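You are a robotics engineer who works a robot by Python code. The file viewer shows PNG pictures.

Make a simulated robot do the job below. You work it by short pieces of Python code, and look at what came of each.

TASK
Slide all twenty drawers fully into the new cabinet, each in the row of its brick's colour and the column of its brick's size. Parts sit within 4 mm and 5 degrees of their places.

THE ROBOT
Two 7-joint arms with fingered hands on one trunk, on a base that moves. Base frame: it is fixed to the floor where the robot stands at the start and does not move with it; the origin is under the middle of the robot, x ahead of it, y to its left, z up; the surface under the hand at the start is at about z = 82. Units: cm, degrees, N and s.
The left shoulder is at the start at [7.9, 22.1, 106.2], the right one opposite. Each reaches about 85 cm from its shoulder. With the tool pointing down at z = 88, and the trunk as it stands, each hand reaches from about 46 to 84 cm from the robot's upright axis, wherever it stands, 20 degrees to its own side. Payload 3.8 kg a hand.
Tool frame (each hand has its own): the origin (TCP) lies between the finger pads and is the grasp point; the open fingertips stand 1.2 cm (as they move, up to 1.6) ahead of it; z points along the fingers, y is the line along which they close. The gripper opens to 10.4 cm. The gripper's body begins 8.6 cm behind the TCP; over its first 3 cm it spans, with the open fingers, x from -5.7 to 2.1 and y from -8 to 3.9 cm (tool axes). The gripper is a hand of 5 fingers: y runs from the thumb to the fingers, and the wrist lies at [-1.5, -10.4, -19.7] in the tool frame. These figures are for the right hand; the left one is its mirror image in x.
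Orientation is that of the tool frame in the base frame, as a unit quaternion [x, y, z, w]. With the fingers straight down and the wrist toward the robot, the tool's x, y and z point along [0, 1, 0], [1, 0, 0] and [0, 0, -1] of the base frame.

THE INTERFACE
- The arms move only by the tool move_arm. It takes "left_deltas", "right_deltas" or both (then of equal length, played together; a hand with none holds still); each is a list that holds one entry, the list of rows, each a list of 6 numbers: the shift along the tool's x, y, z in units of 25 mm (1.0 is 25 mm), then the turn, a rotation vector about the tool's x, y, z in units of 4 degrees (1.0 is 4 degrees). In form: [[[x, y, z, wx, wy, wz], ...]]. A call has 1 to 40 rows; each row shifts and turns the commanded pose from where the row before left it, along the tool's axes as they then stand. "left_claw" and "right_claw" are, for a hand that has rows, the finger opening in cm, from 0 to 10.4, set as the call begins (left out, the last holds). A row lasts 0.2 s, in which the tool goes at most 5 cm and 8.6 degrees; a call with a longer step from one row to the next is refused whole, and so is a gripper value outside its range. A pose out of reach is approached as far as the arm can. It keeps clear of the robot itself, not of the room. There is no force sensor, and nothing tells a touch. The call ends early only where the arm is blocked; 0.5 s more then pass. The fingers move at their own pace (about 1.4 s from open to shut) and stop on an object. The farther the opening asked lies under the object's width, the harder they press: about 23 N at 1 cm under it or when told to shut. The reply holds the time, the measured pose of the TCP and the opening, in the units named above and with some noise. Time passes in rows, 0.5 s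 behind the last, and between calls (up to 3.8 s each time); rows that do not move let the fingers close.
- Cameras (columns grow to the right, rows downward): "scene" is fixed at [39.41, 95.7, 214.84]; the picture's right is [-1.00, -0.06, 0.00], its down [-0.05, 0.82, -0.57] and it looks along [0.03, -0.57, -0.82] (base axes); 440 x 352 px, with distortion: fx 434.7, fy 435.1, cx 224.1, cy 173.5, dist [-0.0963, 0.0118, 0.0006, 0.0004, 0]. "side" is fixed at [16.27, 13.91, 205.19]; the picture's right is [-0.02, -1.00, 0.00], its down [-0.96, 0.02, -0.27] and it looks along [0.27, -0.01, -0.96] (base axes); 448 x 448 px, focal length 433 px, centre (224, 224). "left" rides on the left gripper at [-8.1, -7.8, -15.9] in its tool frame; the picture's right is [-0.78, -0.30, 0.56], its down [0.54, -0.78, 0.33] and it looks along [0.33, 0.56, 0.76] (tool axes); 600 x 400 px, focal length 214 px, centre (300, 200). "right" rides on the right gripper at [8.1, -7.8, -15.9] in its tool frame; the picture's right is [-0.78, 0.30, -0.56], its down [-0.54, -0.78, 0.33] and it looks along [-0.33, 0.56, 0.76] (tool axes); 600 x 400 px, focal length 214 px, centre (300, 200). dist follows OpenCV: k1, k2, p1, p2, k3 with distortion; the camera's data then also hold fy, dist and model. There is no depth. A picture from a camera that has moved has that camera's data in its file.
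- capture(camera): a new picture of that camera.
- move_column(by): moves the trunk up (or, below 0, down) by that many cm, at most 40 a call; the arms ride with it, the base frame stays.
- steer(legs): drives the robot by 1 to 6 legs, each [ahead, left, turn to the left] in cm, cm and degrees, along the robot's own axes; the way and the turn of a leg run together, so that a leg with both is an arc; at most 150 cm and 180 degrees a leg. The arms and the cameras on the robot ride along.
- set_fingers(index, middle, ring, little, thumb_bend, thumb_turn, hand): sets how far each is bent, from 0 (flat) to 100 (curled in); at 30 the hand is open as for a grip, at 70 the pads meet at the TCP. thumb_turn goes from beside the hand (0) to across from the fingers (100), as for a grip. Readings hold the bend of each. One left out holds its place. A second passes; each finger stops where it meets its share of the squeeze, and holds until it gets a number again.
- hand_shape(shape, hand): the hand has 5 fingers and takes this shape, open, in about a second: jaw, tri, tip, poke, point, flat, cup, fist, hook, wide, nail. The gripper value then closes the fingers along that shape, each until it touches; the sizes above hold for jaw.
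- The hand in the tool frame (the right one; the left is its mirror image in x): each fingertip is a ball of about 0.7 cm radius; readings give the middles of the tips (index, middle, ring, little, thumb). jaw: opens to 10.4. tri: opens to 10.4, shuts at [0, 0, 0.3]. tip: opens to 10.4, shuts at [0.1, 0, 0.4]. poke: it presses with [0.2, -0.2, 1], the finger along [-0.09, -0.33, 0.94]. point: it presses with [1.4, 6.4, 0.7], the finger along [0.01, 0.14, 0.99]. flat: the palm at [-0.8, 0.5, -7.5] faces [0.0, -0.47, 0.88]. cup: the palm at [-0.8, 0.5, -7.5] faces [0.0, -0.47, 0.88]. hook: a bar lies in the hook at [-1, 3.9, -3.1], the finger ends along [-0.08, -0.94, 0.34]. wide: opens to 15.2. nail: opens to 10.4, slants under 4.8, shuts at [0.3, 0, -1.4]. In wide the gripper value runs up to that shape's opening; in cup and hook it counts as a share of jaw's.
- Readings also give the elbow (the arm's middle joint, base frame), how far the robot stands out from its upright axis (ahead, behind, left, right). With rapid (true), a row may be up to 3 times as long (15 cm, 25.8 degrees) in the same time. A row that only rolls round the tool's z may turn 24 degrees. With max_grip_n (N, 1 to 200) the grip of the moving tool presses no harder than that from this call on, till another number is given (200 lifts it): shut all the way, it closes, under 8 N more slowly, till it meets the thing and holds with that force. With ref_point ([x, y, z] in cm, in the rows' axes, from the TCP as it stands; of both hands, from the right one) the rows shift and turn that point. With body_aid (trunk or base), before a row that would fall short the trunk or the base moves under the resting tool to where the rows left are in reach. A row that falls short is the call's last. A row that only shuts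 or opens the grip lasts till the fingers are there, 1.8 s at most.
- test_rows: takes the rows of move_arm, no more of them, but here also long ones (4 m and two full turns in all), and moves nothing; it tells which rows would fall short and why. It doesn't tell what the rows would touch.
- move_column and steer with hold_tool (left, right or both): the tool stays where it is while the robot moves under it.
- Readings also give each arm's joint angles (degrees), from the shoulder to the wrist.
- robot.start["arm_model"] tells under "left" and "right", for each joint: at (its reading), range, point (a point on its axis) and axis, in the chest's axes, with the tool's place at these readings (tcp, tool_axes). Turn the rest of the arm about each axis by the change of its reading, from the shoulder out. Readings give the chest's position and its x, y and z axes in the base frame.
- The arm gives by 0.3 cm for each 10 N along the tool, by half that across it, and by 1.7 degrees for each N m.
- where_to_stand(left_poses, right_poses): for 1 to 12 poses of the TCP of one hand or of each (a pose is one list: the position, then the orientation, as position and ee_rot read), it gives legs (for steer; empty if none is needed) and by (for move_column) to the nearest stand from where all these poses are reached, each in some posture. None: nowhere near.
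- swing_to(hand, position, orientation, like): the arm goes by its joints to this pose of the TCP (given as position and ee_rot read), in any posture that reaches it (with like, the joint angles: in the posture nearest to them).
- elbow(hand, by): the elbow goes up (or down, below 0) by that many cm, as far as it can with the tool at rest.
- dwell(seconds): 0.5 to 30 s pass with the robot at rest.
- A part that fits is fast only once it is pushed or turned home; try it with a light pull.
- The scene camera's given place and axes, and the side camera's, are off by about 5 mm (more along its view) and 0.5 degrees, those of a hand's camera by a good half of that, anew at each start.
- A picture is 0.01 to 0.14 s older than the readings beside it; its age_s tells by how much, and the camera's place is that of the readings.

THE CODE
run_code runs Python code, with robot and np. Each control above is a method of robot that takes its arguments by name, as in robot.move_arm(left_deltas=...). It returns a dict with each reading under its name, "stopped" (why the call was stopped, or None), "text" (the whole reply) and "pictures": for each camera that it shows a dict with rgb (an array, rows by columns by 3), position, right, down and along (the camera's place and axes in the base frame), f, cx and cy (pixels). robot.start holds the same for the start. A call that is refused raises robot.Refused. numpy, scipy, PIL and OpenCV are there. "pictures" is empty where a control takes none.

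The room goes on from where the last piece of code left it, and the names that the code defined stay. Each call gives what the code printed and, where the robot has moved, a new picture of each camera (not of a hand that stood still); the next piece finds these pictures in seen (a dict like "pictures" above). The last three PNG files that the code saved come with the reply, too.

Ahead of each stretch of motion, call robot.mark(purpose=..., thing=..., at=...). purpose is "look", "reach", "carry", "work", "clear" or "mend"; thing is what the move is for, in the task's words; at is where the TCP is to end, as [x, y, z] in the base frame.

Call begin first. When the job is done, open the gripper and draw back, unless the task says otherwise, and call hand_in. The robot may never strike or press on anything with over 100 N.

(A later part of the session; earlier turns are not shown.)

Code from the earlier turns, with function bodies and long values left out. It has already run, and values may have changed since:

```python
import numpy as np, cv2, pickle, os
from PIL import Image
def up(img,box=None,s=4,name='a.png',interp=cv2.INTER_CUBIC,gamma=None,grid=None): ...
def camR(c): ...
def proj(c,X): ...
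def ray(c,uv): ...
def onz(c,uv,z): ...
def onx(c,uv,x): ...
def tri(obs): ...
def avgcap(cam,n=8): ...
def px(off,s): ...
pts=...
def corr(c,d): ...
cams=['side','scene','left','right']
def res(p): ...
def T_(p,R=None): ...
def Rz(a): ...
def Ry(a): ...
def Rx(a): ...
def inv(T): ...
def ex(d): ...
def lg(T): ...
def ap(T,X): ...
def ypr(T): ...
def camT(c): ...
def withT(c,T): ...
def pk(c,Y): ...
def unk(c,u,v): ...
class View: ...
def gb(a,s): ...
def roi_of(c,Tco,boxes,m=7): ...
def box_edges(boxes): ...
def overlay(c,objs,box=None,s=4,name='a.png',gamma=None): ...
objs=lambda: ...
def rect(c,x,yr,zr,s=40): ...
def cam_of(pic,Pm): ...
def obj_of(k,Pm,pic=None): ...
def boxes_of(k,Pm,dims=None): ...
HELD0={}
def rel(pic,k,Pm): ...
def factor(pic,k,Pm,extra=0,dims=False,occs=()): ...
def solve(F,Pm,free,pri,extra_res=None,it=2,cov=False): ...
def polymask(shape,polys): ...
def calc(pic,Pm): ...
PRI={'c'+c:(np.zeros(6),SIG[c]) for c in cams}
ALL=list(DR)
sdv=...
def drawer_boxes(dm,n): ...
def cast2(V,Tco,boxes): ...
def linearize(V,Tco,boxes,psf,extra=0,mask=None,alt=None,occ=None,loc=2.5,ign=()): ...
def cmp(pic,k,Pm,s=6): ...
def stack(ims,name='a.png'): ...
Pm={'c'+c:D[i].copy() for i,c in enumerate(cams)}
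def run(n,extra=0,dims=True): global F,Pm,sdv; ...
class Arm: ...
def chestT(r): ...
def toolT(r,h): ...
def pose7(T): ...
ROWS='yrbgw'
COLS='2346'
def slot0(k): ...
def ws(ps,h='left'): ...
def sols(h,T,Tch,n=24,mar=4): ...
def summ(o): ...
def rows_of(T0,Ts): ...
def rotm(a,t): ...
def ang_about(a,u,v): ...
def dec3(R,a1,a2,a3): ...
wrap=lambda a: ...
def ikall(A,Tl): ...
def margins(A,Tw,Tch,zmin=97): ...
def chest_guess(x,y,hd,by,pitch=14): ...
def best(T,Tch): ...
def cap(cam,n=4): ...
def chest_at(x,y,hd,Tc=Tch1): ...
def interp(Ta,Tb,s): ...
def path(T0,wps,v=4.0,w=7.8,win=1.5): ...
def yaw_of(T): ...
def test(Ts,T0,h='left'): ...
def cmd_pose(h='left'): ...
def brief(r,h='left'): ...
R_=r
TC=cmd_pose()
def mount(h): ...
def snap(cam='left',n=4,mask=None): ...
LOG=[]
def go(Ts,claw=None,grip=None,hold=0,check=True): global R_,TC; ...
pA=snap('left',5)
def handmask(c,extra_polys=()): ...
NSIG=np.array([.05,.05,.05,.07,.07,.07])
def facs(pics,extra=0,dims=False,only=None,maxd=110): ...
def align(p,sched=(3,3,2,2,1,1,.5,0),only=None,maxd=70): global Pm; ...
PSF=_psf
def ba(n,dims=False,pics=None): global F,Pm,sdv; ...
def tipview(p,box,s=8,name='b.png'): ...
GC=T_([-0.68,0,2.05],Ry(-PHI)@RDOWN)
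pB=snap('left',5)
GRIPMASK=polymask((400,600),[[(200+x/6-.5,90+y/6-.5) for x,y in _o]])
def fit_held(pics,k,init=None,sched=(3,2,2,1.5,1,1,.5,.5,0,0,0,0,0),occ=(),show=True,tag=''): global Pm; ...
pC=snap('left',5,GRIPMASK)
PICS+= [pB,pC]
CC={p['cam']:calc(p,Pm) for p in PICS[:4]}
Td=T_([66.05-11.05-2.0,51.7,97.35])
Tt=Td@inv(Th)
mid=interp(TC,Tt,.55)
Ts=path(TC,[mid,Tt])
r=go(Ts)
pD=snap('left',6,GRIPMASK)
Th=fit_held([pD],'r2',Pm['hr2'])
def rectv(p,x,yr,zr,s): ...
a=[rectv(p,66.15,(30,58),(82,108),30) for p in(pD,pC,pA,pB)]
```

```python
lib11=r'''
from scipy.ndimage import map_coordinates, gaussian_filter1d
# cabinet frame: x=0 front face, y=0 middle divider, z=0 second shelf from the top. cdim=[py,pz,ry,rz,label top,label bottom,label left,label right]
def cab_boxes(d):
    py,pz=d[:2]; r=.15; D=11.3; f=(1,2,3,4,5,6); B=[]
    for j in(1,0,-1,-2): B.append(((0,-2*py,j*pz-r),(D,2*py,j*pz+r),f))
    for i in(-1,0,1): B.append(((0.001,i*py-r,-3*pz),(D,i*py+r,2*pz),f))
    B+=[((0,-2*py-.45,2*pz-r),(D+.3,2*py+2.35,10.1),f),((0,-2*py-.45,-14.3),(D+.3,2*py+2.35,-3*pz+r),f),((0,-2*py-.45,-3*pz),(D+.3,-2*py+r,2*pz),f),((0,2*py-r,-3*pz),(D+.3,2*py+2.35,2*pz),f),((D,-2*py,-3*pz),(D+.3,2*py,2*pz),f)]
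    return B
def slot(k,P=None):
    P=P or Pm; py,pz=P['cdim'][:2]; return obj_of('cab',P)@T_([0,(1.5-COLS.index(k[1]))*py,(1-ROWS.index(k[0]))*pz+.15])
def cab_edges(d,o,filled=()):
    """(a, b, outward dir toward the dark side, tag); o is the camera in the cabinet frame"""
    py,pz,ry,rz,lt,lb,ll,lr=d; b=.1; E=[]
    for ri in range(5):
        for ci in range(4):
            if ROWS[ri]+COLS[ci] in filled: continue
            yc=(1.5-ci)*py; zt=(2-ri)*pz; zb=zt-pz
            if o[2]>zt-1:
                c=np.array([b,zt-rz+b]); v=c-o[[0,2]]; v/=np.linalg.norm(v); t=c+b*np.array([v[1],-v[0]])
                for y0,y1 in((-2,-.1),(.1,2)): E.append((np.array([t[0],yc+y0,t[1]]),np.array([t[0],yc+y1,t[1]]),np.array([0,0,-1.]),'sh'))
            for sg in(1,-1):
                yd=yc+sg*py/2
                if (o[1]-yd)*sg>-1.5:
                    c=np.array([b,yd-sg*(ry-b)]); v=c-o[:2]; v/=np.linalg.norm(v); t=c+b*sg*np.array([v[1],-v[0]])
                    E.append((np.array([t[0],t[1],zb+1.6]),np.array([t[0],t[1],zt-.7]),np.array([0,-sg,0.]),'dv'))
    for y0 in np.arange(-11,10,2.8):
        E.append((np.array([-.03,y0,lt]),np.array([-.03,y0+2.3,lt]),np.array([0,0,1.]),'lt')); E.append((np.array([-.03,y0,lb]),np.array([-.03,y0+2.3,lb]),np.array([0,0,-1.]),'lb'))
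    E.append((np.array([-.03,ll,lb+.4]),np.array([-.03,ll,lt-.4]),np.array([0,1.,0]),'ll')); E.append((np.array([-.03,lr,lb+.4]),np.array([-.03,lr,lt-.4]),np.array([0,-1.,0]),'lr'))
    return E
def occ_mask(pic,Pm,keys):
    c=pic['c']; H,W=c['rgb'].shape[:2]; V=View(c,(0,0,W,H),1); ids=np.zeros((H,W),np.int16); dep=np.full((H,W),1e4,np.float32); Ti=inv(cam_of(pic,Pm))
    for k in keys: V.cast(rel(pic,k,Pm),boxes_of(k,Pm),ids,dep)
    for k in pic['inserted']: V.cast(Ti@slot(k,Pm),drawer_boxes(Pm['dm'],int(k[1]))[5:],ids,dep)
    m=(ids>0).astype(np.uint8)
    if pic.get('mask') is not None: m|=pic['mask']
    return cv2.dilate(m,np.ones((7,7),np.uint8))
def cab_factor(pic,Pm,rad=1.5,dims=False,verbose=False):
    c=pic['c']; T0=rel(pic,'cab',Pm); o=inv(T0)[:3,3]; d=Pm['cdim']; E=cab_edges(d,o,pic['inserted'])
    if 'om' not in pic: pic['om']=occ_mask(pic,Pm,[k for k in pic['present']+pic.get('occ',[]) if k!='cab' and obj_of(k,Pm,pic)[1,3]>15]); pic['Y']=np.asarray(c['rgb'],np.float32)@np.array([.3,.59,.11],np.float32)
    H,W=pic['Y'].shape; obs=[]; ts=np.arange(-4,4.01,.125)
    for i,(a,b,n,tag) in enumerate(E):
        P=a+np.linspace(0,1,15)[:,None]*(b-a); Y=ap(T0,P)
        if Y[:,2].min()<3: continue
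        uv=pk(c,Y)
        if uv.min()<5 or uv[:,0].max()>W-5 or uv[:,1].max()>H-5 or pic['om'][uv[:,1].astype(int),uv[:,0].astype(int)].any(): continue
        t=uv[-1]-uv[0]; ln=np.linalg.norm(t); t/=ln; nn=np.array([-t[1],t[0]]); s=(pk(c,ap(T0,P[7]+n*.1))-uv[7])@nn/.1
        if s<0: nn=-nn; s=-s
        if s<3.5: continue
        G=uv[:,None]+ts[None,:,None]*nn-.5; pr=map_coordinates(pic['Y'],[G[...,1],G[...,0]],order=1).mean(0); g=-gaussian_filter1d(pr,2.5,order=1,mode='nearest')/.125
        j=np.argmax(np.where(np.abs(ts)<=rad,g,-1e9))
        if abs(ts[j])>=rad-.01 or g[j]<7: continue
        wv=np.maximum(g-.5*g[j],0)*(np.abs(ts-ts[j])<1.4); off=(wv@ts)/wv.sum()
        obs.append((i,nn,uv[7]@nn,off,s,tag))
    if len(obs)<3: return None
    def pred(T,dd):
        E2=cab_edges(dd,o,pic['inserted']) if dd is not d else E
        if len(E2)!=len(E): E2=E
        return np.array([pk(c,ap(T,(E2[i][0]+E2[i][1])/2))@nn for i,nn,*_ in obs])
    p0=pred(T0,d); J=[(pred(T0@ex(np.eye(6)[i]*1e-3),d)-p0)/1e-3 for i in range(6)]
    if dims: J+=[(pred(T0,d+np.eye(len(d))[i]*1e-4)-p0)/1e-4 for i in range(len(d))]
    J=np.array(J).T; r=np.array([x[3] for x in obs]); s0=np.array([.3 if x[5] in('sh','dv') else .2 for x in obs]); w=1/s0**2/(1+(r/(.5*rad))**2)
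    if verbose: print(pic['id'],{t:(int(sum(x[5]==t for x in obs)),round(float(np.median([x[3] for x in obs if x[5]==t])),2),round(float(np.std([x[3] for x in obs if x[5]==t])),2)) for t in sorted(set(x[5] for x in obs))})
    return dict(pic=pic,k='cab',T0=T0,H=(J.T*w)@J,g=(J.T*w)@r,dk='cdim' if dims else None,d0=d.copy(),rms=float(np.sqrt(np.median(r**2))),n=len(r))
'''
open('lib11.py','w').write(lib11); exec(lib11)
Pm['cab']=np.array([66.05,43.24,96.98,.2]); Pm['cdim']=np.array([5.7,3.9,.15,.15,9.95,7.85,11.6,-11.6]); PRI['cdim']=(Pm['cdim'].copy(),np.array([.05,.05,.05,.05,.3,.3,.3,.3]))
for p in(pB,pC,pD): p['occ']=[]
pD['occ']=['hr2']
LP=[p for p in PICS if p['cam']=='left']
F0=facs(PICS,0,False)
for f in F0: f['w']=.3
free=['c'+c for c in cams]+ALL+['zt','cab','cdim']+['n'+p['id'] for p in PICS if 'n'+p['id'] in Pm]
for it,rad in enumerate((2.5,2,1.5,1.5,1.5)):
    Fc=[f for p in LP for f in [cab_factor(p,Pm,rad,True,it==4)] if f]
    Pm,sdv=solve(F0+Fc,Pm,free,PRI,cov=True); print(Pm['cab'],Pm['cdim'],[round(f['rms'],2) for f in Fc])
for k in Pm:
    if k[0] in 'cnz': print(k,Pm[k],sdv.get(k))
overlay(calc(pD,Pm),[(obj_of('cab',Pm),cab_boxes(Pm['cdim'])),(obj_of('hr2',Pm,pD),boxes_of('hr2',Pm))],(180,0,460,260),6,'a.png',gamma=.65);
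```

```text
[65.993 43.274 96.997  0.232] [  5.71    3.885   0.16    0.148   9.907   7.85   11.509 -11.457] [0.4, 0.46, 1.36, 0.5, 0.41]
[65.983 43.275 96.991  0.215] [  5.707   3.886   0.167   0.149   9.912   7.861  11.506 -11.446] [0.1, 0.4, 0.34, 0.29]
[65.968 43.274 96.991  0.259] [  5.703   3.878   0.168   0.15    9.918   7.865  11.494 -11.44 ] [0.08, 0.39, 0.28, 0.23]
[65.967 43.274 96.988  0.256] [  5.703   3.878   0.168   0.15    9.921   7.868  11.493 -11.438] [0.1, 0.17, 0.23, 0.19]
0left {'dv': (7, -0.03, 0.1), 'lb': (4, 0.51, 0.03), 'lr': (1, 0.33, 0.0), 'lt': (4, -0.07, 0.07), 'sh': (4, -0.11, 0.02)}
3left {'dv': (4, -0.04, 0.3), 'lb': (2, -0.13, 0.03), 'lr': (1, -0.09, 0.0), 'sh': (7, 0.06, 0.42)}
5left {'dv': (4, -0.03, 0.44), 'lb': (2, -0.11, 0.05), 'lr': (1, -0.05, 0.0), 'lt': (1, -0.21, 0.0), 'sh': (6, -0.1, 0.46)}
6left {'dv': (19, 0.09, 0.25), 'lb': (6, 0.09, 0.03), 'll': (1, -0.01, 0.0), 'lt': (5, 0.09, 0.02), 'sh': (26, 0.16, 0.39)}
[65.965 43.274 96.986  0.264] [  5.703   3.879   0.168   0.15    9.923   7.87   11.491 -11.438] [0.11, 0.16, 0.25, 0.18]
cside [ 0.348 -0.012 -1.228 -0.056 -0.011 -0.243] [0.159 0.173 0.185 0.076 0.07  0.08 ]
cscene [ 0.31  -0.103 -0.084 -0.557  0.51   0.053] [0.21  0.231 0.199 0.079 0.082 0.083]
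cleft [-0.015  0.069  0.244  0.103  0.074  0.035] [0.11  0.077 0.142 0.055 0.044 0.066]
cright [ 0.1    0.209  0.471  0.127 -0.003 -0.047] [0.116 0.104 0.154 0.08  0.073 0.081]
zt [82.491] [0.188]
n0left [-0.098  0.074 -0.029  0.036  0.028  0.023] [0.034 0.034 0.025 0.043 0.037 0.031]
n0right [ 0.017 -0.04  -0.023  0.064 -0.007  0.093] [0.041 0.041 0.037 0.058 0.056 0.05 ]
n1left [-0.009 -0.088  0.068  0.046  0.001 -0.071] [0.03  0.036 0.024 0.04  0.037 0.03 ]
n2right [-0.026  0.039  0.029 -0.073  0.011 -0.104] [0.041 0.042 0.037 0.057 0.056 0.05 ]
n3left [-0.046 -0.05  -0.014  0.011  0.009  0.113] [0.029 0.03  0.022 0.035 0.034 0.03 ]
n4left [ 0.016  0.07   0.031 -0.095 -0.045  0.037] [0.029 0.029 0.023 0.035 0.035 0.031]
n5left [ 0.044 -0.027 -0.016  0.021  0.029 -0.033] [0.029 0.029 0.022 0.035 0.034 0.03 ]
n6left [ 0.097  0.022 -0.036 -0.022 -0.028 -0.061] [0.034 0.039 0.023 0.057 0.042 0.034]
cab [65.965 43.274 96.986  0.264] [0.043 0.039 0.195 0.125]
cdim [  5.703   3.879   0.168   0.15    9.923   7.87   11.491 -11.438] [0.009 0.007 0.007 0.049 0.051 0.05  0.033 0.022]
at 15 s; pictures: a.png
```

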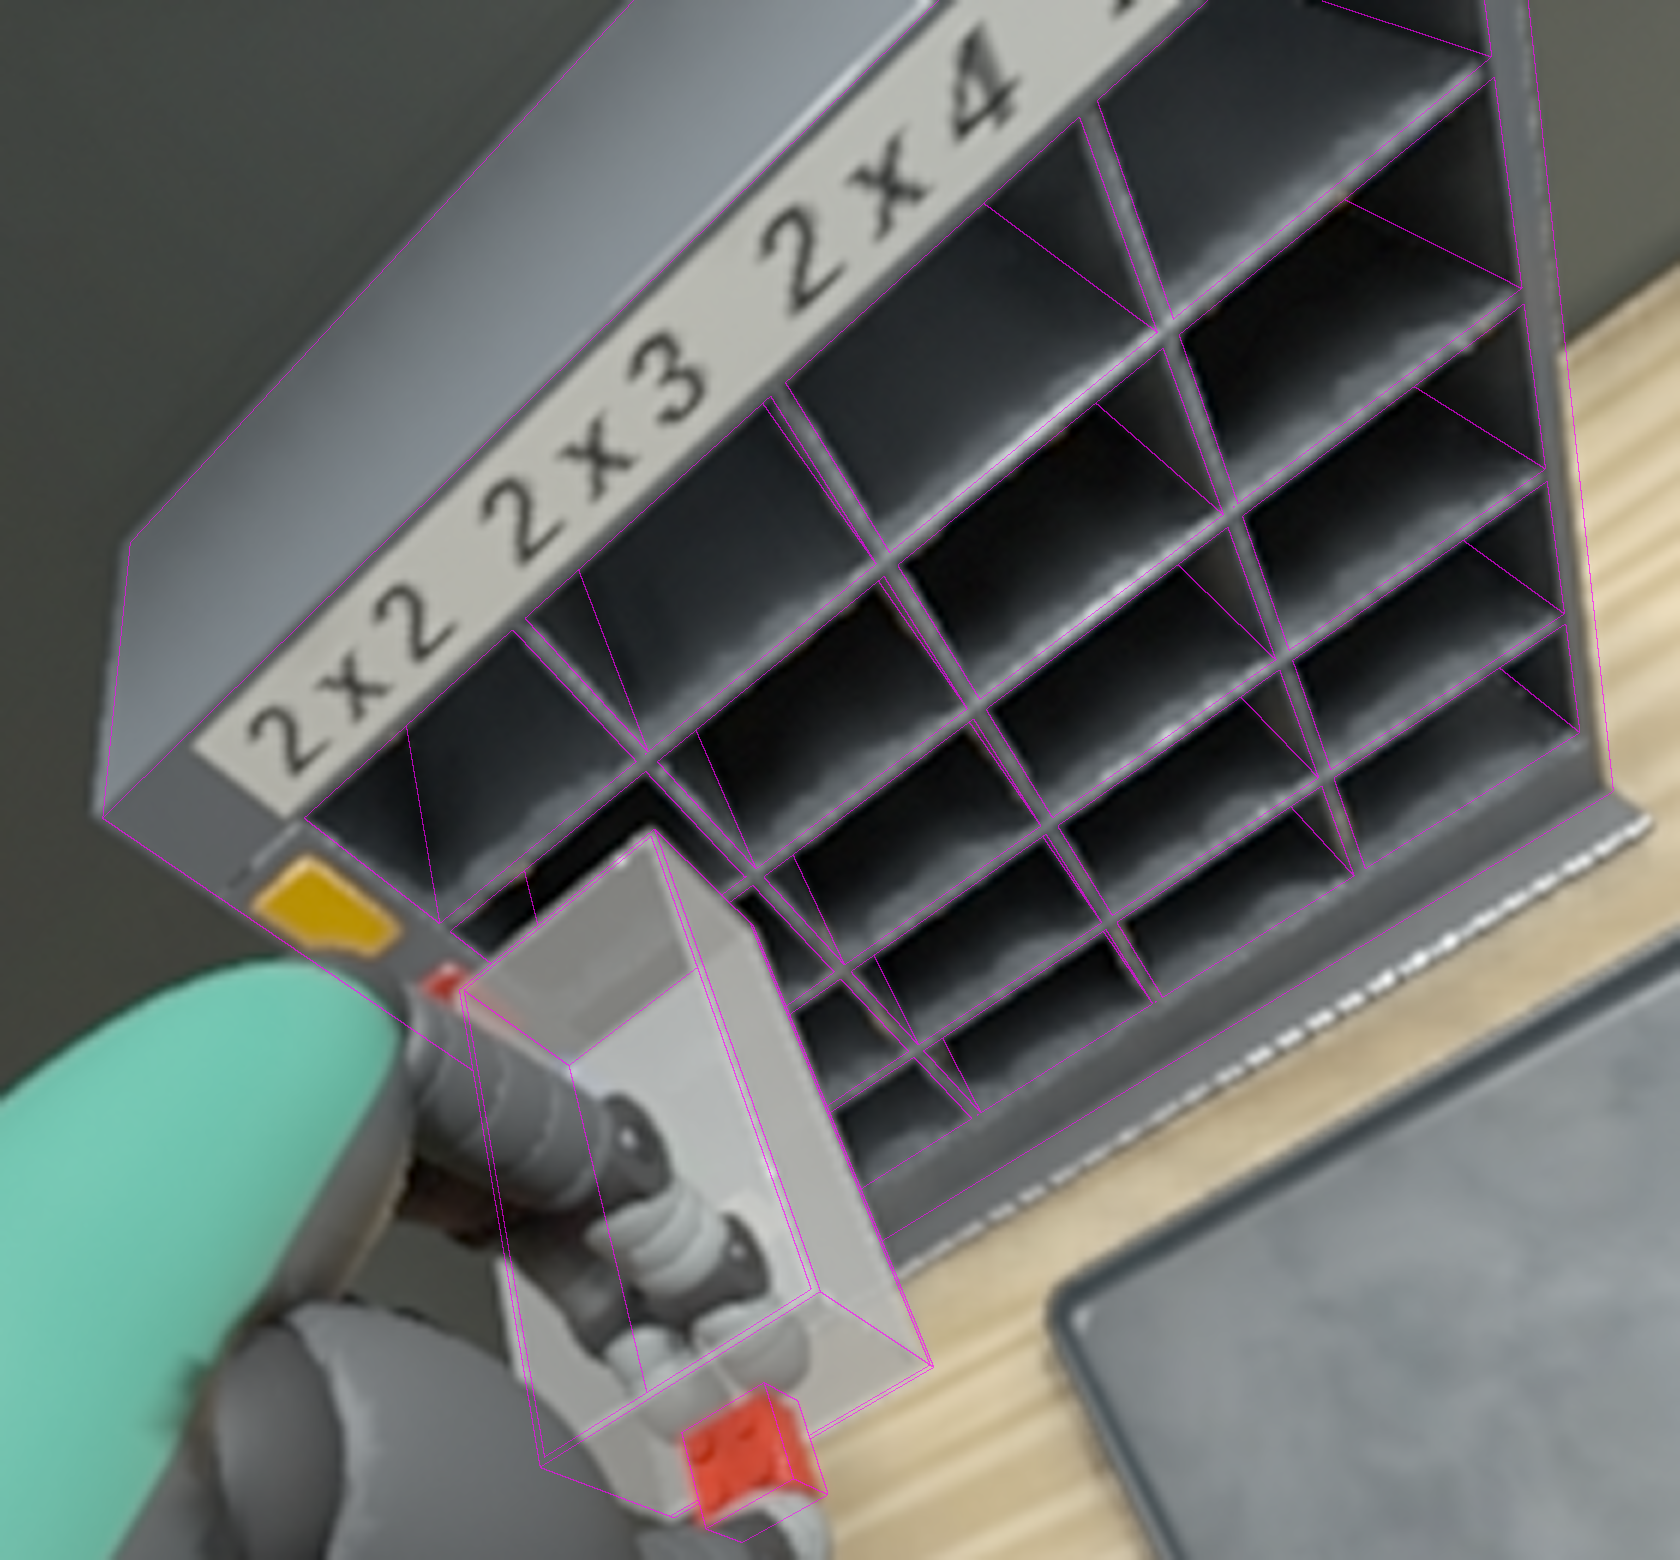

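```python
def tool_of(p): return p['tool']@ex(Pm['n'+p['id']]) if 'n'+p['id'] in Pm else p['tool']
def rep(Tw,k):
    T=inv(slot(k))@Tw; L,W,H=Pm['dm'][:3]; rc=ap(T,[L,0,H/2])-[0,0,(Pm['cdim'][1]-.3)/2]; fc=ap(T,[0,0,H/2])-[0,0,(Pm['cdim'][1]-.3)/2]
    return 'rear %s front %s ypr %s'%(np.round(rc,2),np.round(fc,2),np.round(ypr(T)[3:],2))
p0=PSF['left']; base=Pm['hr2'].copy()
for psf in[(.65,.5,1.),(.65,.5,1.7),(.65,.5,2.4),(.8,.7,1.7),(.55,.3,1.7)]:
    PSF['left']=psf; print(psf)
    for p in(pB,pC,pD):
        T=fit_held([p],'r2',base,sched=(.5,0,0,0,0,0,0,0),show=False,tag='t'); print('   ',Pm['hr2t'],'rear',ap(ex(Pm['hr2t']),[11,0,1.65])-[11,0,1.65])
PSF['left']=p0
print(rep(obj_of('hr2',Pm,pD),'r2'))
pS=snap('side',3); pSc=snap('scene',3)
for p in(pS,pSc): p['tool']=tool_of(pD)
T=fit_held([pS,pSc],'r2',base,sched=(1,.5,0,0,0,0),tag='t'); print(rep(obj_of('hr2t',Pm,pS),'r2'))
ob=[(obj_of('cab',Pm),cab_boxes(Pm['cdim'])),(obj_of('hr2',Pm,pD),boxes_of('hr2',Pm))]
stack([overlay(calc(pS,Pm),ob,(40,130,170,215),10,None,gamma=.7),overlay(calc(pSc,Pm),ob,(100,235,200,315),10,None,gamma=.7)])
```

```text
(0.65, 0.5, 1.0)
    [-0.163  0.106  0.032  0.989  0.183 -0.451] rear [-0.158 -0.008 -0.004]
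    [-0.075  0.141 -0.103  1.03  -0.279 -0.868] rear [-0.085 -0.056 -0.051]
    [-0.197 -0.035  0.158 -0.601  0.231 -0.716] rear [-0.191 -0.155  0.115]
(0.65, 0.5, 1.7)
    [-0.135  0.123 -0.008  1.068  0.11  -0.477] rear [-0.132  0.    -0.03 ]
    [-0.097  0.14  -0.051  1.248 -0.025 -0.779] rear [-0.099 -0.046 -0.048]
    [-0.166  0.007  0.11  -0.237  0.377 -0.615] rear [-0.156 -0.104  0.038]
(0.65, 0.5, 2.4)
    [-0.101  0.146 -0.047  1.199  0.04  -0.486] rear [-0.1    0.019 -0.056]
    [-0.113  0.137 -0.021  1.316  0.162 -0.707] rear [-0.109 -0.036 -0.054]
    [-0.149  0.042  0.088  0.188  0.496 -0.521] rear [-0.135 -0.063 -0.008]
(0.8, 0.7, 1.7)
    [-0.133  0.15  -0.007  1.165  0.107 -0.486] rear [-0.13   0.023 -0.029]
    [-0.095  0.142 -0.049  1.331 -0.038 -0.821] rear [-0.098 -0.054 -0.044]
    [-0.153  0.015  0.102 -0.206  0.368 -0.653] rear [-0.144 -0.105  0.031]
(0.55, 0.3, 1.7)
    [-0.117  0.126 -0.041  1.125  0.021 -0.489] rear [-0.117  0.    -0.046]
    [-0.104  0.133 -0.045  1.053  0.046 -0.766] rear [-0.104 -0.044 -0.055]
    [-0.19   0.007  0.132 -0.117  0.442 -0.575] rear [-0.179 -0.1    0.047]
rear [-1.96  0.06  0.23] front [-13.01   0.06   0.31] ypr [-0.   0.4 -1.1]
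held r2 [-0.152  0.025 -0.006  0.487 -0.363 -0.811] sd [0.033 0.057 0.099 0.717 0.667 0.375] rms [11.5, 19.3] [949, 784]
rear [-1.96  0.08  0.25] front [-13.     0.1    0.19] ypr [-0.11 -0.32 -0.54]
at 15 s; pictures: a.png
```

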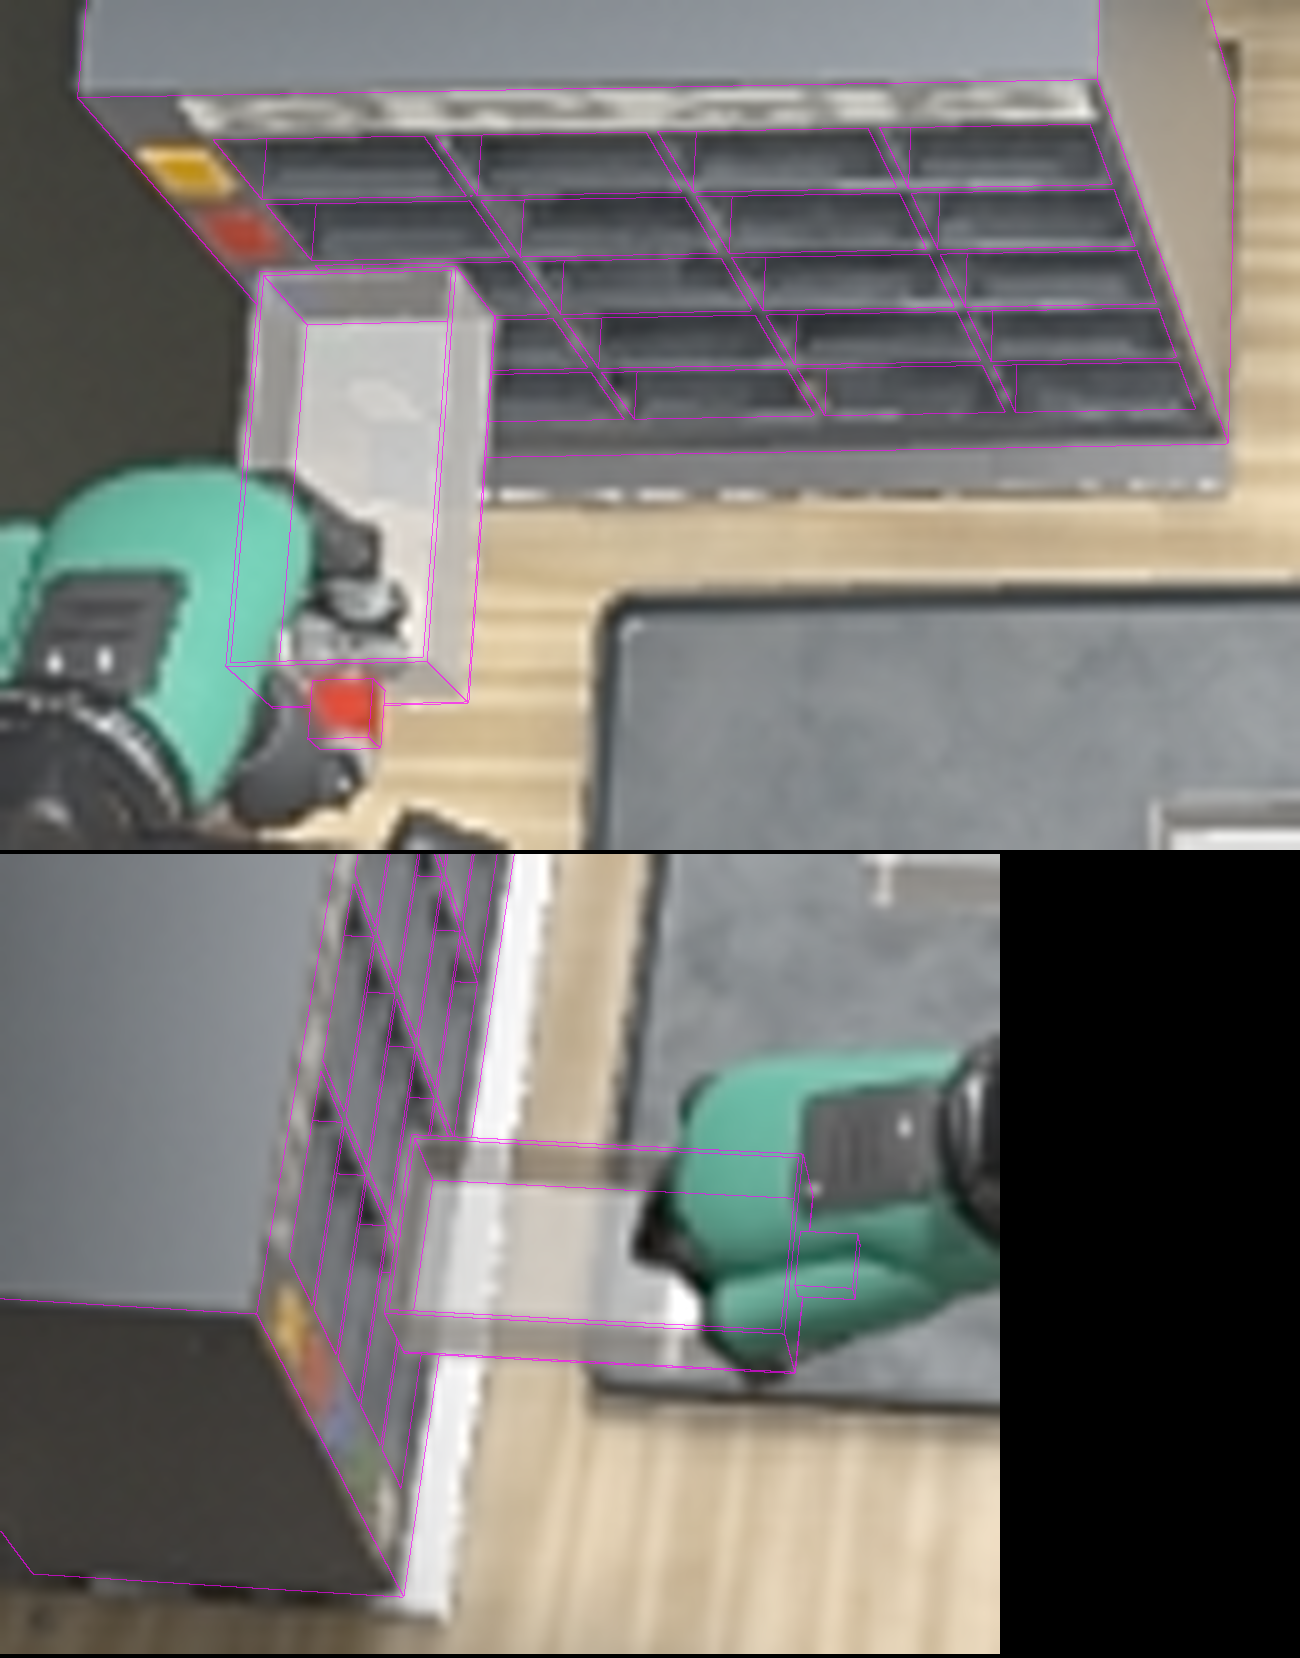

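```python
PSF['left']=(.65,.5,2.4)
lib12=r'''
def localise(p,k=None,use_tray=True,verbose=True):
    """refine this picture's camera pose from the cabinet's edges (and the drawers on the tray)"""
    global Pm
    n='n'+p['id']; Pm.setdefault(n,np.zeros(6)); PRI[n]=(0.5*lg(inv(p['tool'])@p['read']),NSIG*.85)
    for rad,e in((2.2,1),(1.5,.5),(1.5,0),(1.5,0)):
        F=[f for f in [cab_factor(p,Pm,rad)] if f]
        if use_tray:
            G=facs([p],e,False,None,45)
            for f in G: f['w']=.15
            F+=G
        Pm,s=solve(F,Pm,[n],PRI,cov=True)
    if verbose: print('loc',p['id'],Pm[n],'sd',s[n][:3],[(f['k'],f['n'],round(f['rms'],2)) for f in F if f['k']=='cab'],'tool-cmd',np.round(lg(inv(p['cmd'])@tool_of(p)),2))
def tool_of(p): return p['tool']@ex(Pm['n'+p['id']]) if 'n'+p['id'] in Pm else p['tool']
def rep(Tw,k):
    T=inv(slot(k))@Tw; L,W,H=Pm['dm'][:3]; rc=ap(T,[L,0,H/2])-[0,0,(Pm['cdim'][1]-.3)/2]; fc=ap(T,[0,0,H/2])-[0,0,(Pm['cdim'][1]-.3)/2]
    return 'rear %s front %s ypr %s'%(np.round(rc,2),np.round(fc,2),np.round(ypr(T)[3:],2))
def at_depth(k,d,dy=0,dz=0): return slot(k)@T_([d-Pm['dm'][0],dy,(Pm['cdim'][1]-.3-Pm['dm'][2])/2+dz])
def look_held(k,n=6):
    p=snap('left',n,GRIPMASK); hk='h'+k; p['occ']=[hk]
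    if hk not in Pm: HELD0[hk]=inv(GC); Pm[hk]=np.array([-.13,0,0,0,0,0.]); sched=(3,2,2,1.5,1,1,.5,.5,0,0,0,0,0,0)
    else: sched=(1,1,.5,0,0,0,0,0,0)
    localise(p); fit_held([p],k,Pm[hk],sched,occ=['cab']); Tw=obj_of(hk,Pm,p); print(rep(Tw,k)); p['Tw']=Tw; PICS2.append(p)
    return p,inv(Tw)@TC
def show_held(p,k,name='a.png',box=(200,90,400,290),s=5):
    ob=[(obj_of('cab',Pm),cab_boxes(Pm['cdim'])),(p['Tw'],boxes_of(k,Pm))]
    im=np.hstack([up(p['c']['rgb'],box,s,None,gamma=.7),overlay(calc(p,Pm),ob,box,s,None,gamma=.7)])
    if name: Image.fromarray(im).save(name)
    return im
'''
open('lib12.py','w').write(lib12); exec(lib12); PICS2=[]
def ba2(n,pics,dims=True):
    global Pm,sdv
    for i in range(n):
        F=facs(pics,0,dims)
        for f in F: f['w']=.3
        Fc=[f for p in pics if p['cam']=='left' for f in [cab_factor(p,Pm,1.5,True)] if f]
        free=['c'+c for c in cams]+ALL+['zt','cab','cdim']+(['dm'] if dims else [])+['n'+p['id'] for p in pics if 'n'+p['id'] in Pm]
        Pm,sdv=solve(F+Fc,Pm,free,PRI,cov=True); print(Pm['dm'],Pm['zt'],Pm['cab'],Pm['cdim'],Pm['cleft'])
for p in PICS:
    if 'read' in p: p['tool']=camT(p['c'])@inv(mount(p['cam'])); PRI['n'+p['id']]=(0.5*lg(inv(p['tool'])@p['read']),NSIG*.85)
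ba2(4,PICS)
fit_held([pD],'r2',Pm['hr2'],(0,)*6); Tw=obj_of('hr2',Pm,pD); print(rep(Tw,'r2')); G=inv(Tw)@TC
r=go(path(TC,[(at_depth('r2',-.3)@G,1.5)]),check=False)
pE,G=look_held('r2'); show_held(pE,'r2',s=4);
```

```text
[11.023  5.196  3.294  0.111  1.174  0.921  1.598] [82.585] [65.964 43.213 97.043  0.295] [  5.689   3.872   0.17    0.149   9.906   7.857  11.477 -11.431] [-0.048  0.017  0.264  0.124  0.083  0.045]
[11.017  5.192  3.294  0.109  1.173  0.921  1.599] [82.583] [65.962 43.207 97.033  0.322] [  5.683   3.872   0.169   0.149   9.904   7.855  11.47  -11.429] [-0.042  0.013  0.277  0.12   0.078  0.036]
[11.013  5.19   3.295  0.107  1.172  0.92   1.6  ] [82.578] [65.965 43.206 97.019  0.341] [  5.682   3.872   0.172   0.149   9.904   7.855  11.465 -11.435] [-0.036  0.012  0.29   0.119  0.075  0.028]
[11.01   5.188  3.296  0.105  1.171  0.919  1.601] [82.569] [65.964 43.2   97.007  0.353] [  5.679   3.871   0.171   0.149   9.903   7.854  11.46  -11.433] [-0.027  0.012  0.303  0.117  0.072  0.021]
held r2 [-0.162 -0.015  0.204  0.191  0.647 -0.46 ] sd [0.029 0.018 0.034 0.198 0.127 0.104] rms [6.0] [1524]
rear [-1.97  0.17  0.22] front [-12.98   0.15   0.35] ypr [ 0.08  0.67 -0.87]
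  t 16.3 rows 3 w 1.16 err [ 0.14  0.05  0.04  0.21 -0.13 -0.18] q [-14  46  58  96  56 -78 -14] elb [ 14  43 104] ch 121.8
loc 9left [ 0.122 -0.027 -0.014  0.001  0.018 -0.061] sd [0.007 0.012 0.006] [('cab', 54, 0.15)] tool-cmd [ 0.21  0.01  0.03  0.21 -0.19 -0.28]
held r2 [-0.134  0.029  0.15   0.919 -0.197  2.168] sd [0.03  0.018 0.035 0.192 0.127 0.098] rms [5.8] [1448]
rear [-0.25  0.61 -0.01] front [-11.24   0.07  -0.13] ypr [ 2.79 -0.64  0.71]
at 16 s; pictures: scene, left, side, a.png
```

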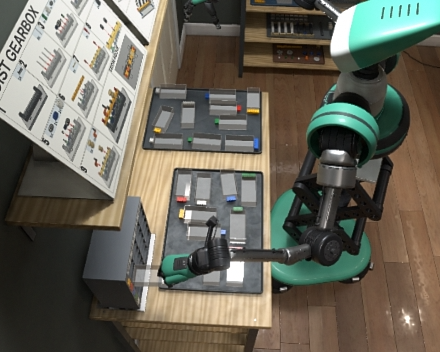

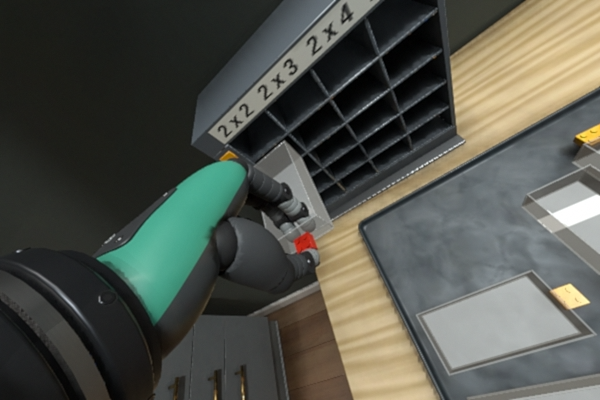

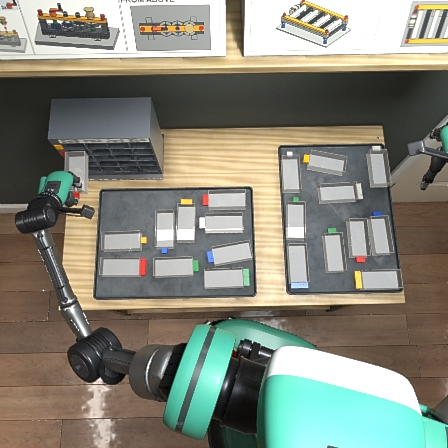

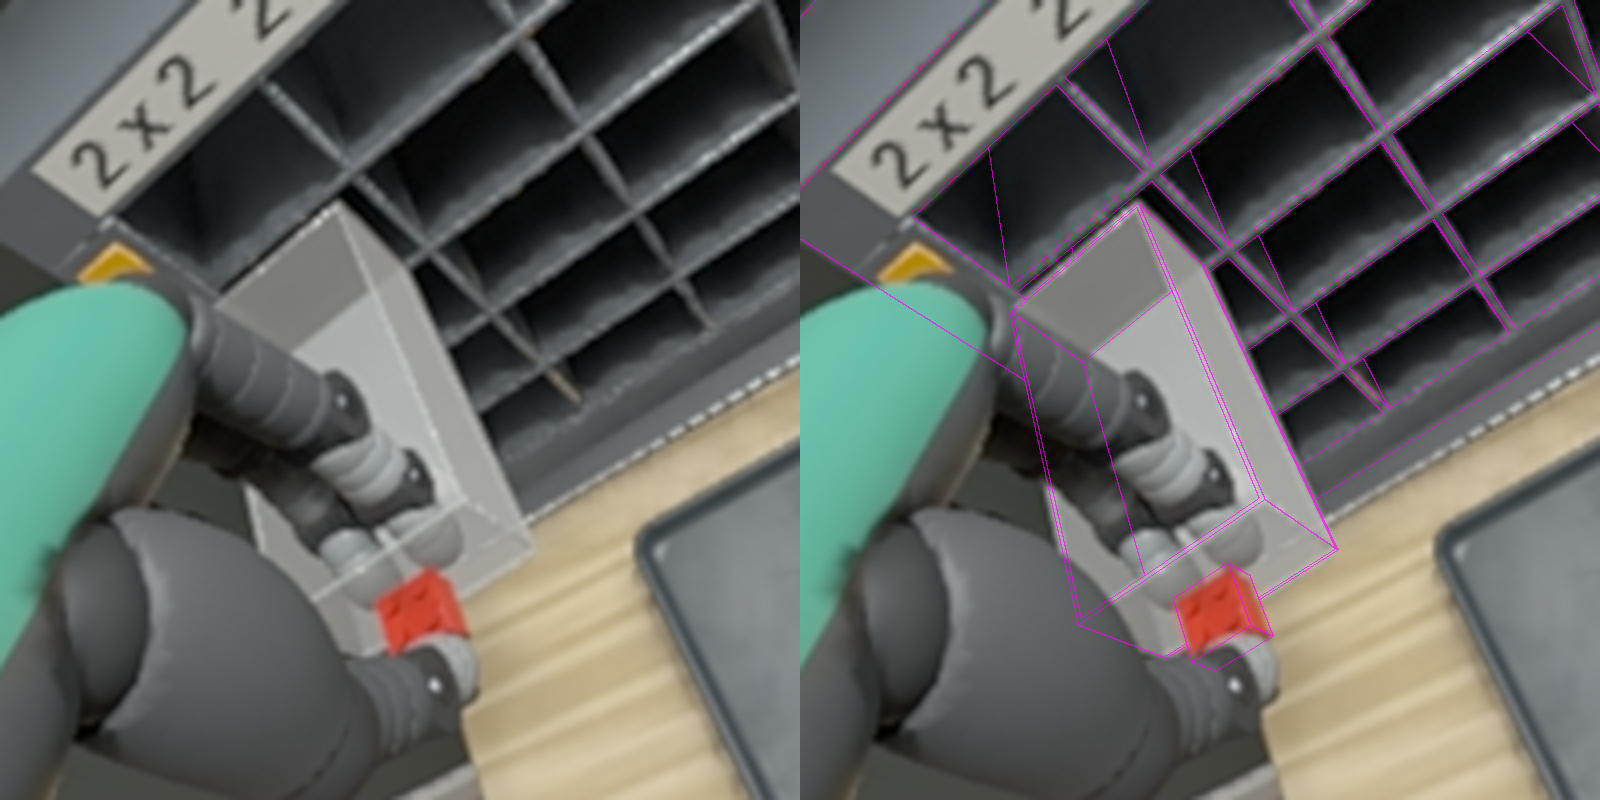

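```python
print(R_['text'])
for l,_ in LOG: print(l['time_s'],l['left_width'],l['left_fingertips'],l['left_bend'])
Image.fromarray(np.hstack([up(p['c']['rgb'],(240,130,340,290),8,None,gamma=.7) for p in(pD,pE)])).save('a.png')
pS2=snap('side',3); pSc2=snap('scene',3)
for p in(pS2,pSc2): p['tool']=tool_of(pE)
T=fit_held([pS2,pSc2],'r2',Pm['hr2'],sched=(1,.5,0,0,0,0),tag='t'); print(rep(obj_of('hr2t',Pm,pS2),'r2'))
```

```text
time_s: 16.3
left_position: [54.17, 51.64, 99.06]
left_ee_rot: [0.701, 0.712, 0.033, 0.034]
left_width: 1.16
left_shape: tri
left_bend: [66.0, 67.0, 100.0, 100.0, 63.0, 100.0]
left_fingertips: [[-0.92, 1.18, 0.47], [0.86, 1.19, 0.43], [2.47, -0.35, -6.58], [3.7, -0.63, -6.92], [-0.14, -1.66, 0.38]]
left_joint angles: [-13.6, 45.9, 58.4, 96.2, 56.0, -78.3, -13.7]
left_elbow: [13.8, 42.67, 103.61]
right_position: [52.46, -30.11, 121.67]
right_ee_rot: [0.817, 0.577, -0.001, -0.001]
right_width: 10.35
right_shape: jaw
right_bend: [30.0, 30.0, 30.0, 30.0, 30.0, 97.0]
right_fingertips: [[0.6, 5.81, 0.3], [-1.09, 5.97, 0.34], [-2.87, 5.91, 0.03], [-4.35, 5.64, -1.93], [-0.03, -5.94, 0.19]]
right_joint angles: [104.8, 30.2, -71.1, 81.0, -113.1, 91.0, -133.2]
right_elbow: [15.87, -42.09, 127.1]
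left joints allow a turn about the tool's z of: [80.0, -120.0]
trunk travel left (down, up): [-28.8, 16.8]
robot x, y, heading: [-0.39, 0.02, -19.8]
stands out: [67.1, 36.0, 73.1, 42.0]
chest position: [-0.65, 0.3, 121.8]
chest axes: [[0.9396, -0.3339, -0.0748], [0.3349, 0.9423, -0.0001], [0.0706, -0.0249, 0.9972]]
7.8 3.57 [[-0.93, 2.47, 0.44], [0.89, 2.4, 0.42], [2.47, -0.71, -5.45], [3.63, -0.77, -6.24], [-0.01, -2.67, 0.23]] [56.0, 57.0, 95.0, 96.0, 56.0, 100.0]
9.1 3.57 [[-0.93, 2.47, 0.44], [0.89, 2.4, 0.42], [2.47, -0.71, -5.45], [3.63, -0.77, -6.24], [-0.01, -2.67, 0.23]] [56.0, 57.0, 95.0, 96.0, 56.0, 100.0]
10.8 1.38 [[-0.79, 1.2, 0.35], [0.78, 1.2, 0.4], [2.49, -0.69, -5.99], [3.59, -0.85, -6.53], [0.06, -1.56, 0.22]] [66.0, 66.0, 98.0, 100.0, 63.0, 100.0]
12.1 1.34 [[-0.79, 1.2, 0.35], [0.78, 1.2, 0.4], [2.47, -0.35, -6.58], [3.7, -0.63, -6.92], [0.06, -1.56, 0.22]] [66.0, 66.0, 100.0, 100.0, 63.0, 100.0]
15.2 1.3 [[-0.79, 1.2, 0.35], [0.78, 1.2, 0.4], [2.47, -0.35, -6.58], [3.7, -0.63, -6.92], [0.06, -1.56, 0.22]] [66.0, 66.0, 100.0, 100.0, 63.0, 100.0]
16.3 1.16 [[-0.92, 1.18, 0.47], [0.86, 1.19, 0.43], [2.47, -0.35, -6.58], [3.7, -0.63, -6.92], [-0.14, -1.66, 0.38]] [66.0, 67.0, 100.0, 100.0, 63.0, 100.0]
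held r2 [-0.128 -0.022  0.051  1.038 -0.359  2.32 ] sd [0.03  0.053 0.093 0.685 0.564 0.302] rms [11.8, 16.8] [941, 733]
rear [-0.25  0.58 -0.08] front [-11.24   0.02  -0.23] ypr [ 2.94 -0.8   0.82]
at 16 s; pictures: a.png
```

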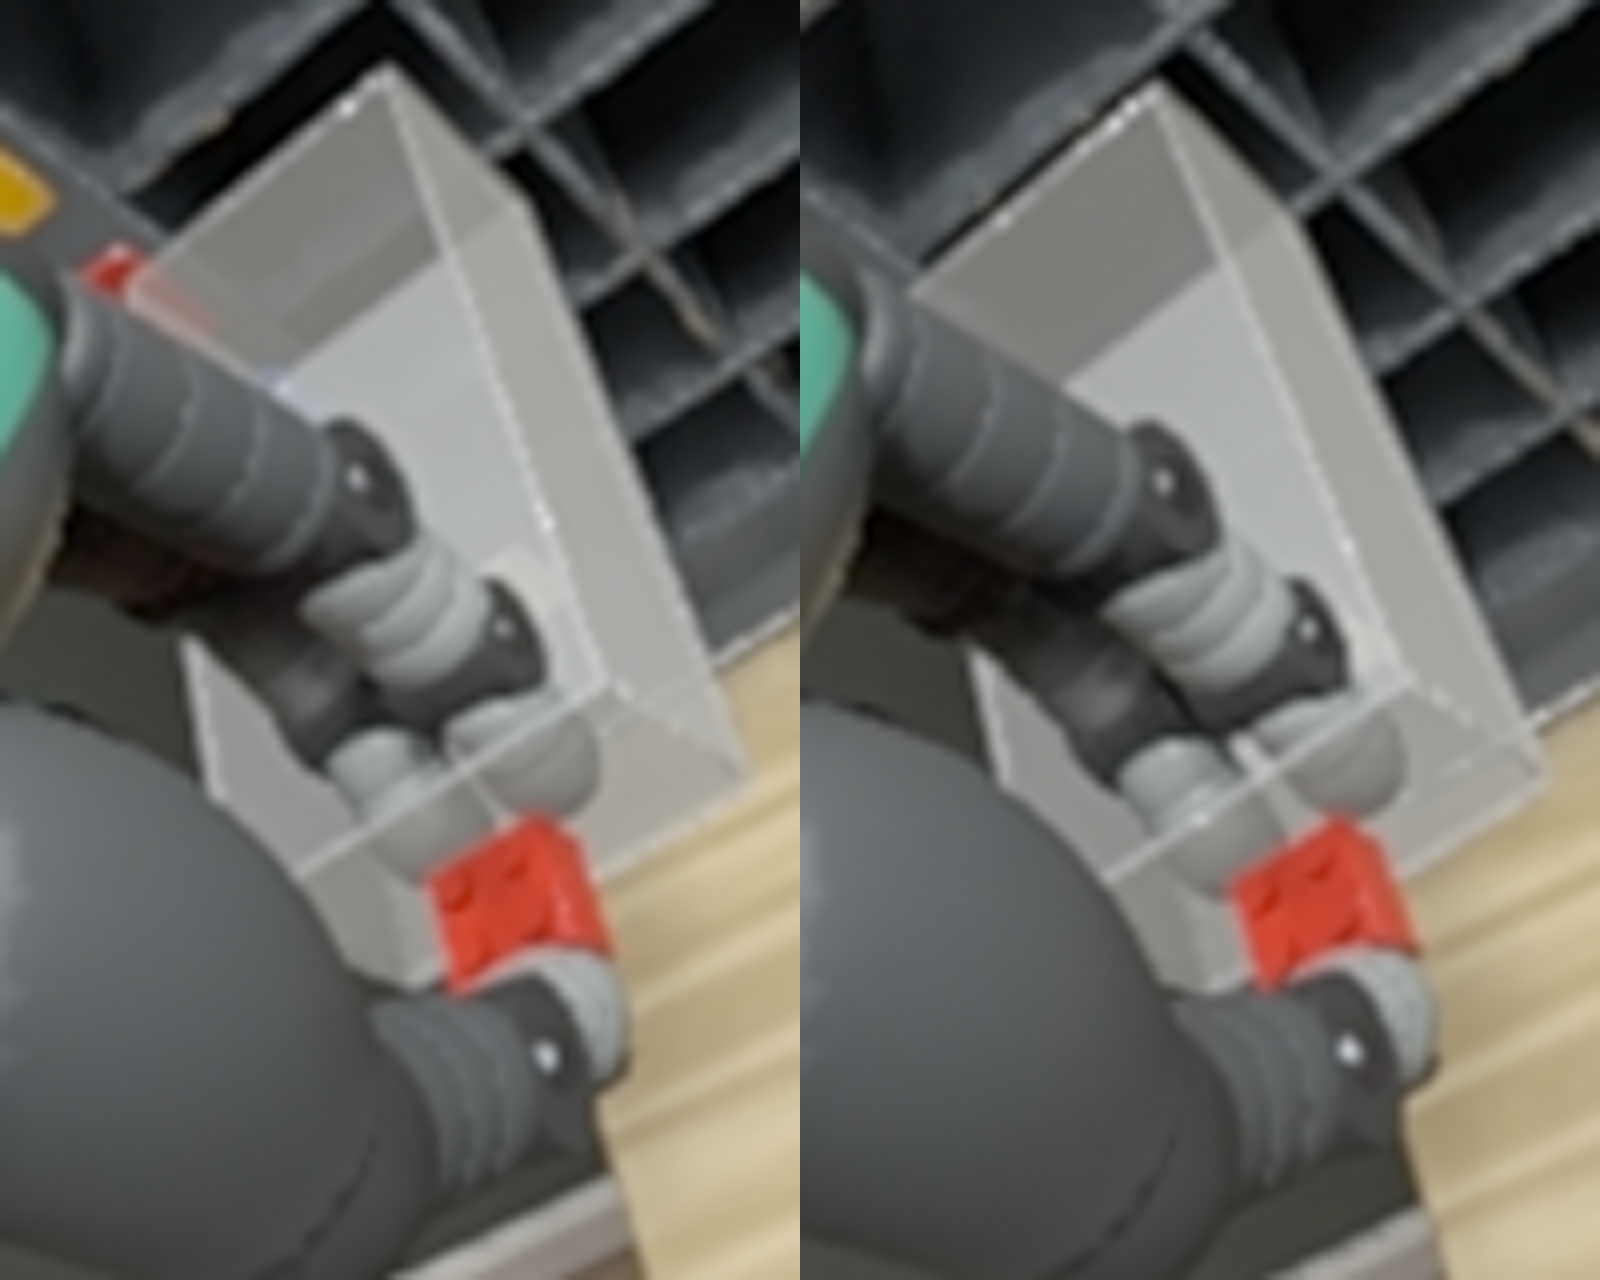

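```python
r=go(path(TC,[(at_depth('r2',-.3)@G,1.0)]),check=False); print(r['left_fingertips'],r['left_bend'])
pF,G=look_held('r2'); show_held(pF,'r2',s=4);
```

```text
t 17.1 rows 2 w 1.16 err [ 0.12  0.02  0.03  0.24  0.06 -0.01] q [-13  47  59  94  59 -79 -17] elb [ 14  43 104] ch 121.8
[[-0.92, 1.18, 0.47], [0.86, 1.19, 0.43], [2.47, -0.35, -6.58], [3.7, -0.63, -6.92], [-0.14, -1.66, 0.38]] [66.0, 67.0, 100.0, 100.0, 63.0, 100.0]
loc 12left [ 0.082 -0.036 -0.127 -0.003 -0.029 -0.141] sd [0.007 0.012 0.006] [('cab', 53, 0.14)] tool-cmd [ 0.18  0.04  0.    0.15  0.   -0.1 ]
held r2 [-0.108  0.041  0.117  1.08  -0.215  2.218] sd [0.029 0.018 0.035 0.202 0.127 0.108] rms [6.1] [1451]
rear [-0.25 -0.04  0.02] front [-11.26  -0.02   0.  ] ypr [-0.11 -0.09  0.37]
at 17 s; pictures: scene, side, a.png
```

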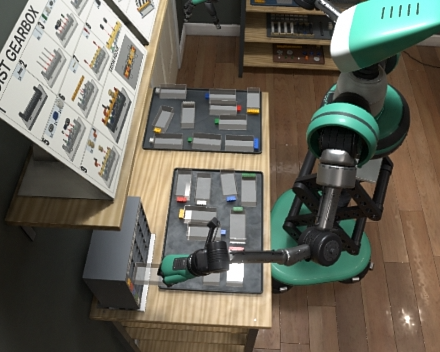

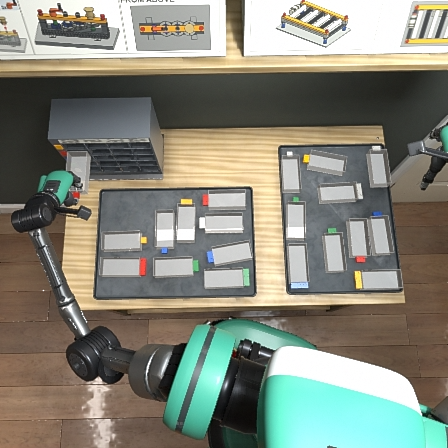

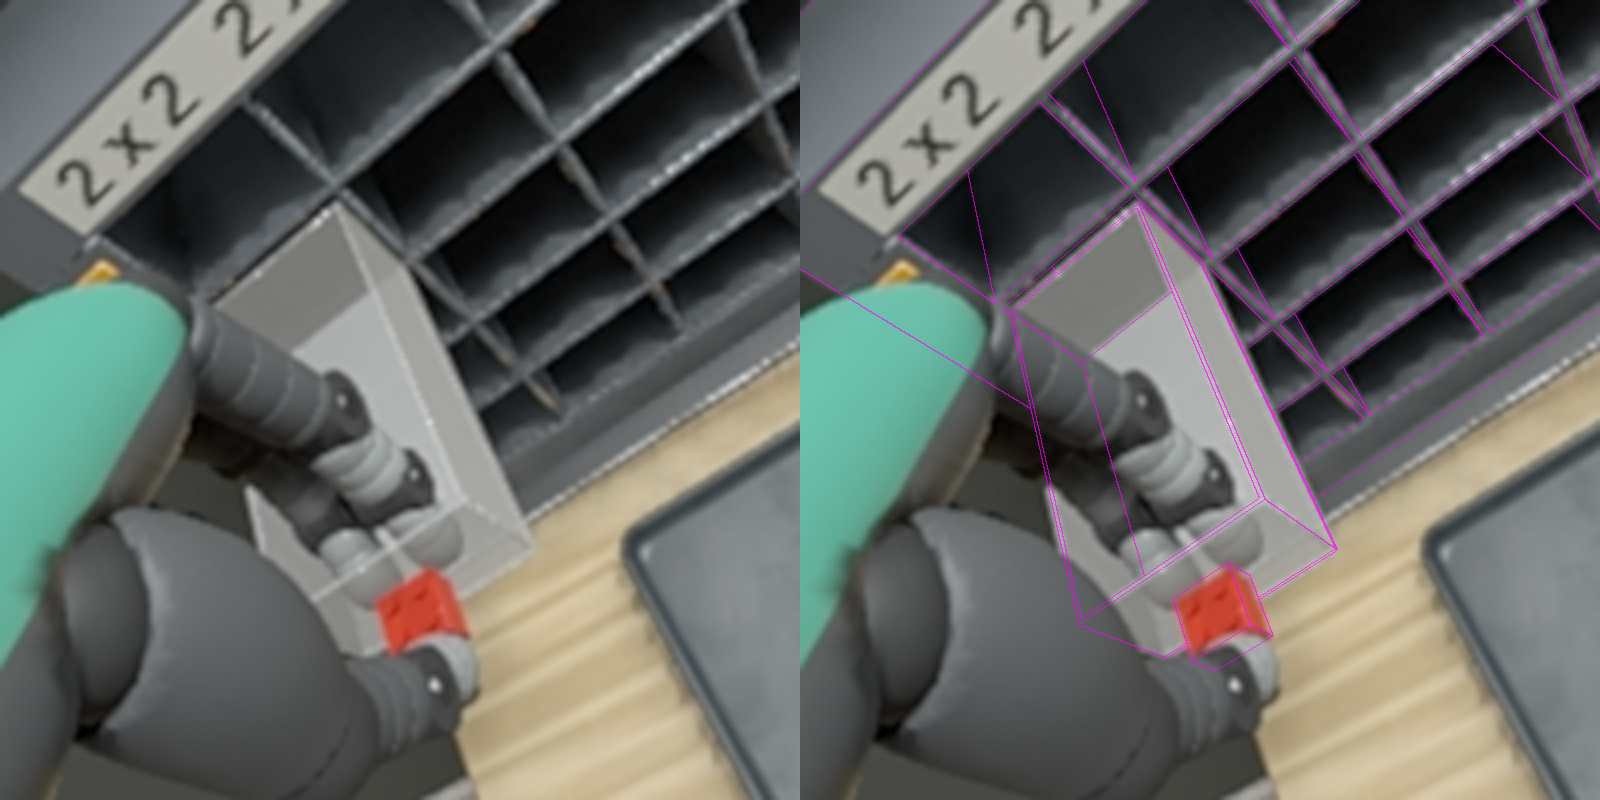

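```python
r=go(path(TC,[(at_depth('r2',.6)@G,.8)]),check=False); print(r['left_fingertips'],r['left_bend'])
pG,G2=look_held('r2'); show_held(pG,'r2',s=4);
```

```text
t 17.9 rows 3 w 1.11 err [ 0.13 -0.29 -0.09  0.16 -0.05 -0.06] q [-12  48  57  92  59 -79 -17] elb [ 15  43 104] ch 121.85
[[-0.86, 1.08, 0.35], [0.86, 1.19, 0.43], [2.47, -0.35, -6.58], [3.7, -0.63, -6.92], [-0.03, -1.73, 0.24]] [67.0, 67.0, 100.0, 100.0, 63.0, 100.0]
loc 13left [ 0.142 -0.041 -0.017 -0.062  0.    -0.036] sd [0.007 0.012 0.006] [('cab', 54, 0.16)] tool-cmd [ 0.21 -0.24 -0.02  0.15 -0.18 -0.18]
held r2 [-0.167  0.061  0.118  1.124 -0.484  0.364] sd [0.029 0.018 0.037 0.198 0.131 0.109] rms [5.0] [1292]
rear [ 0.25 -0.28  0.05] front [-10.76   0.06  -0.01] ypr [-1.78 -0.28 -0.14]
at 18 s; pictures: scene, left, side, a.png
```

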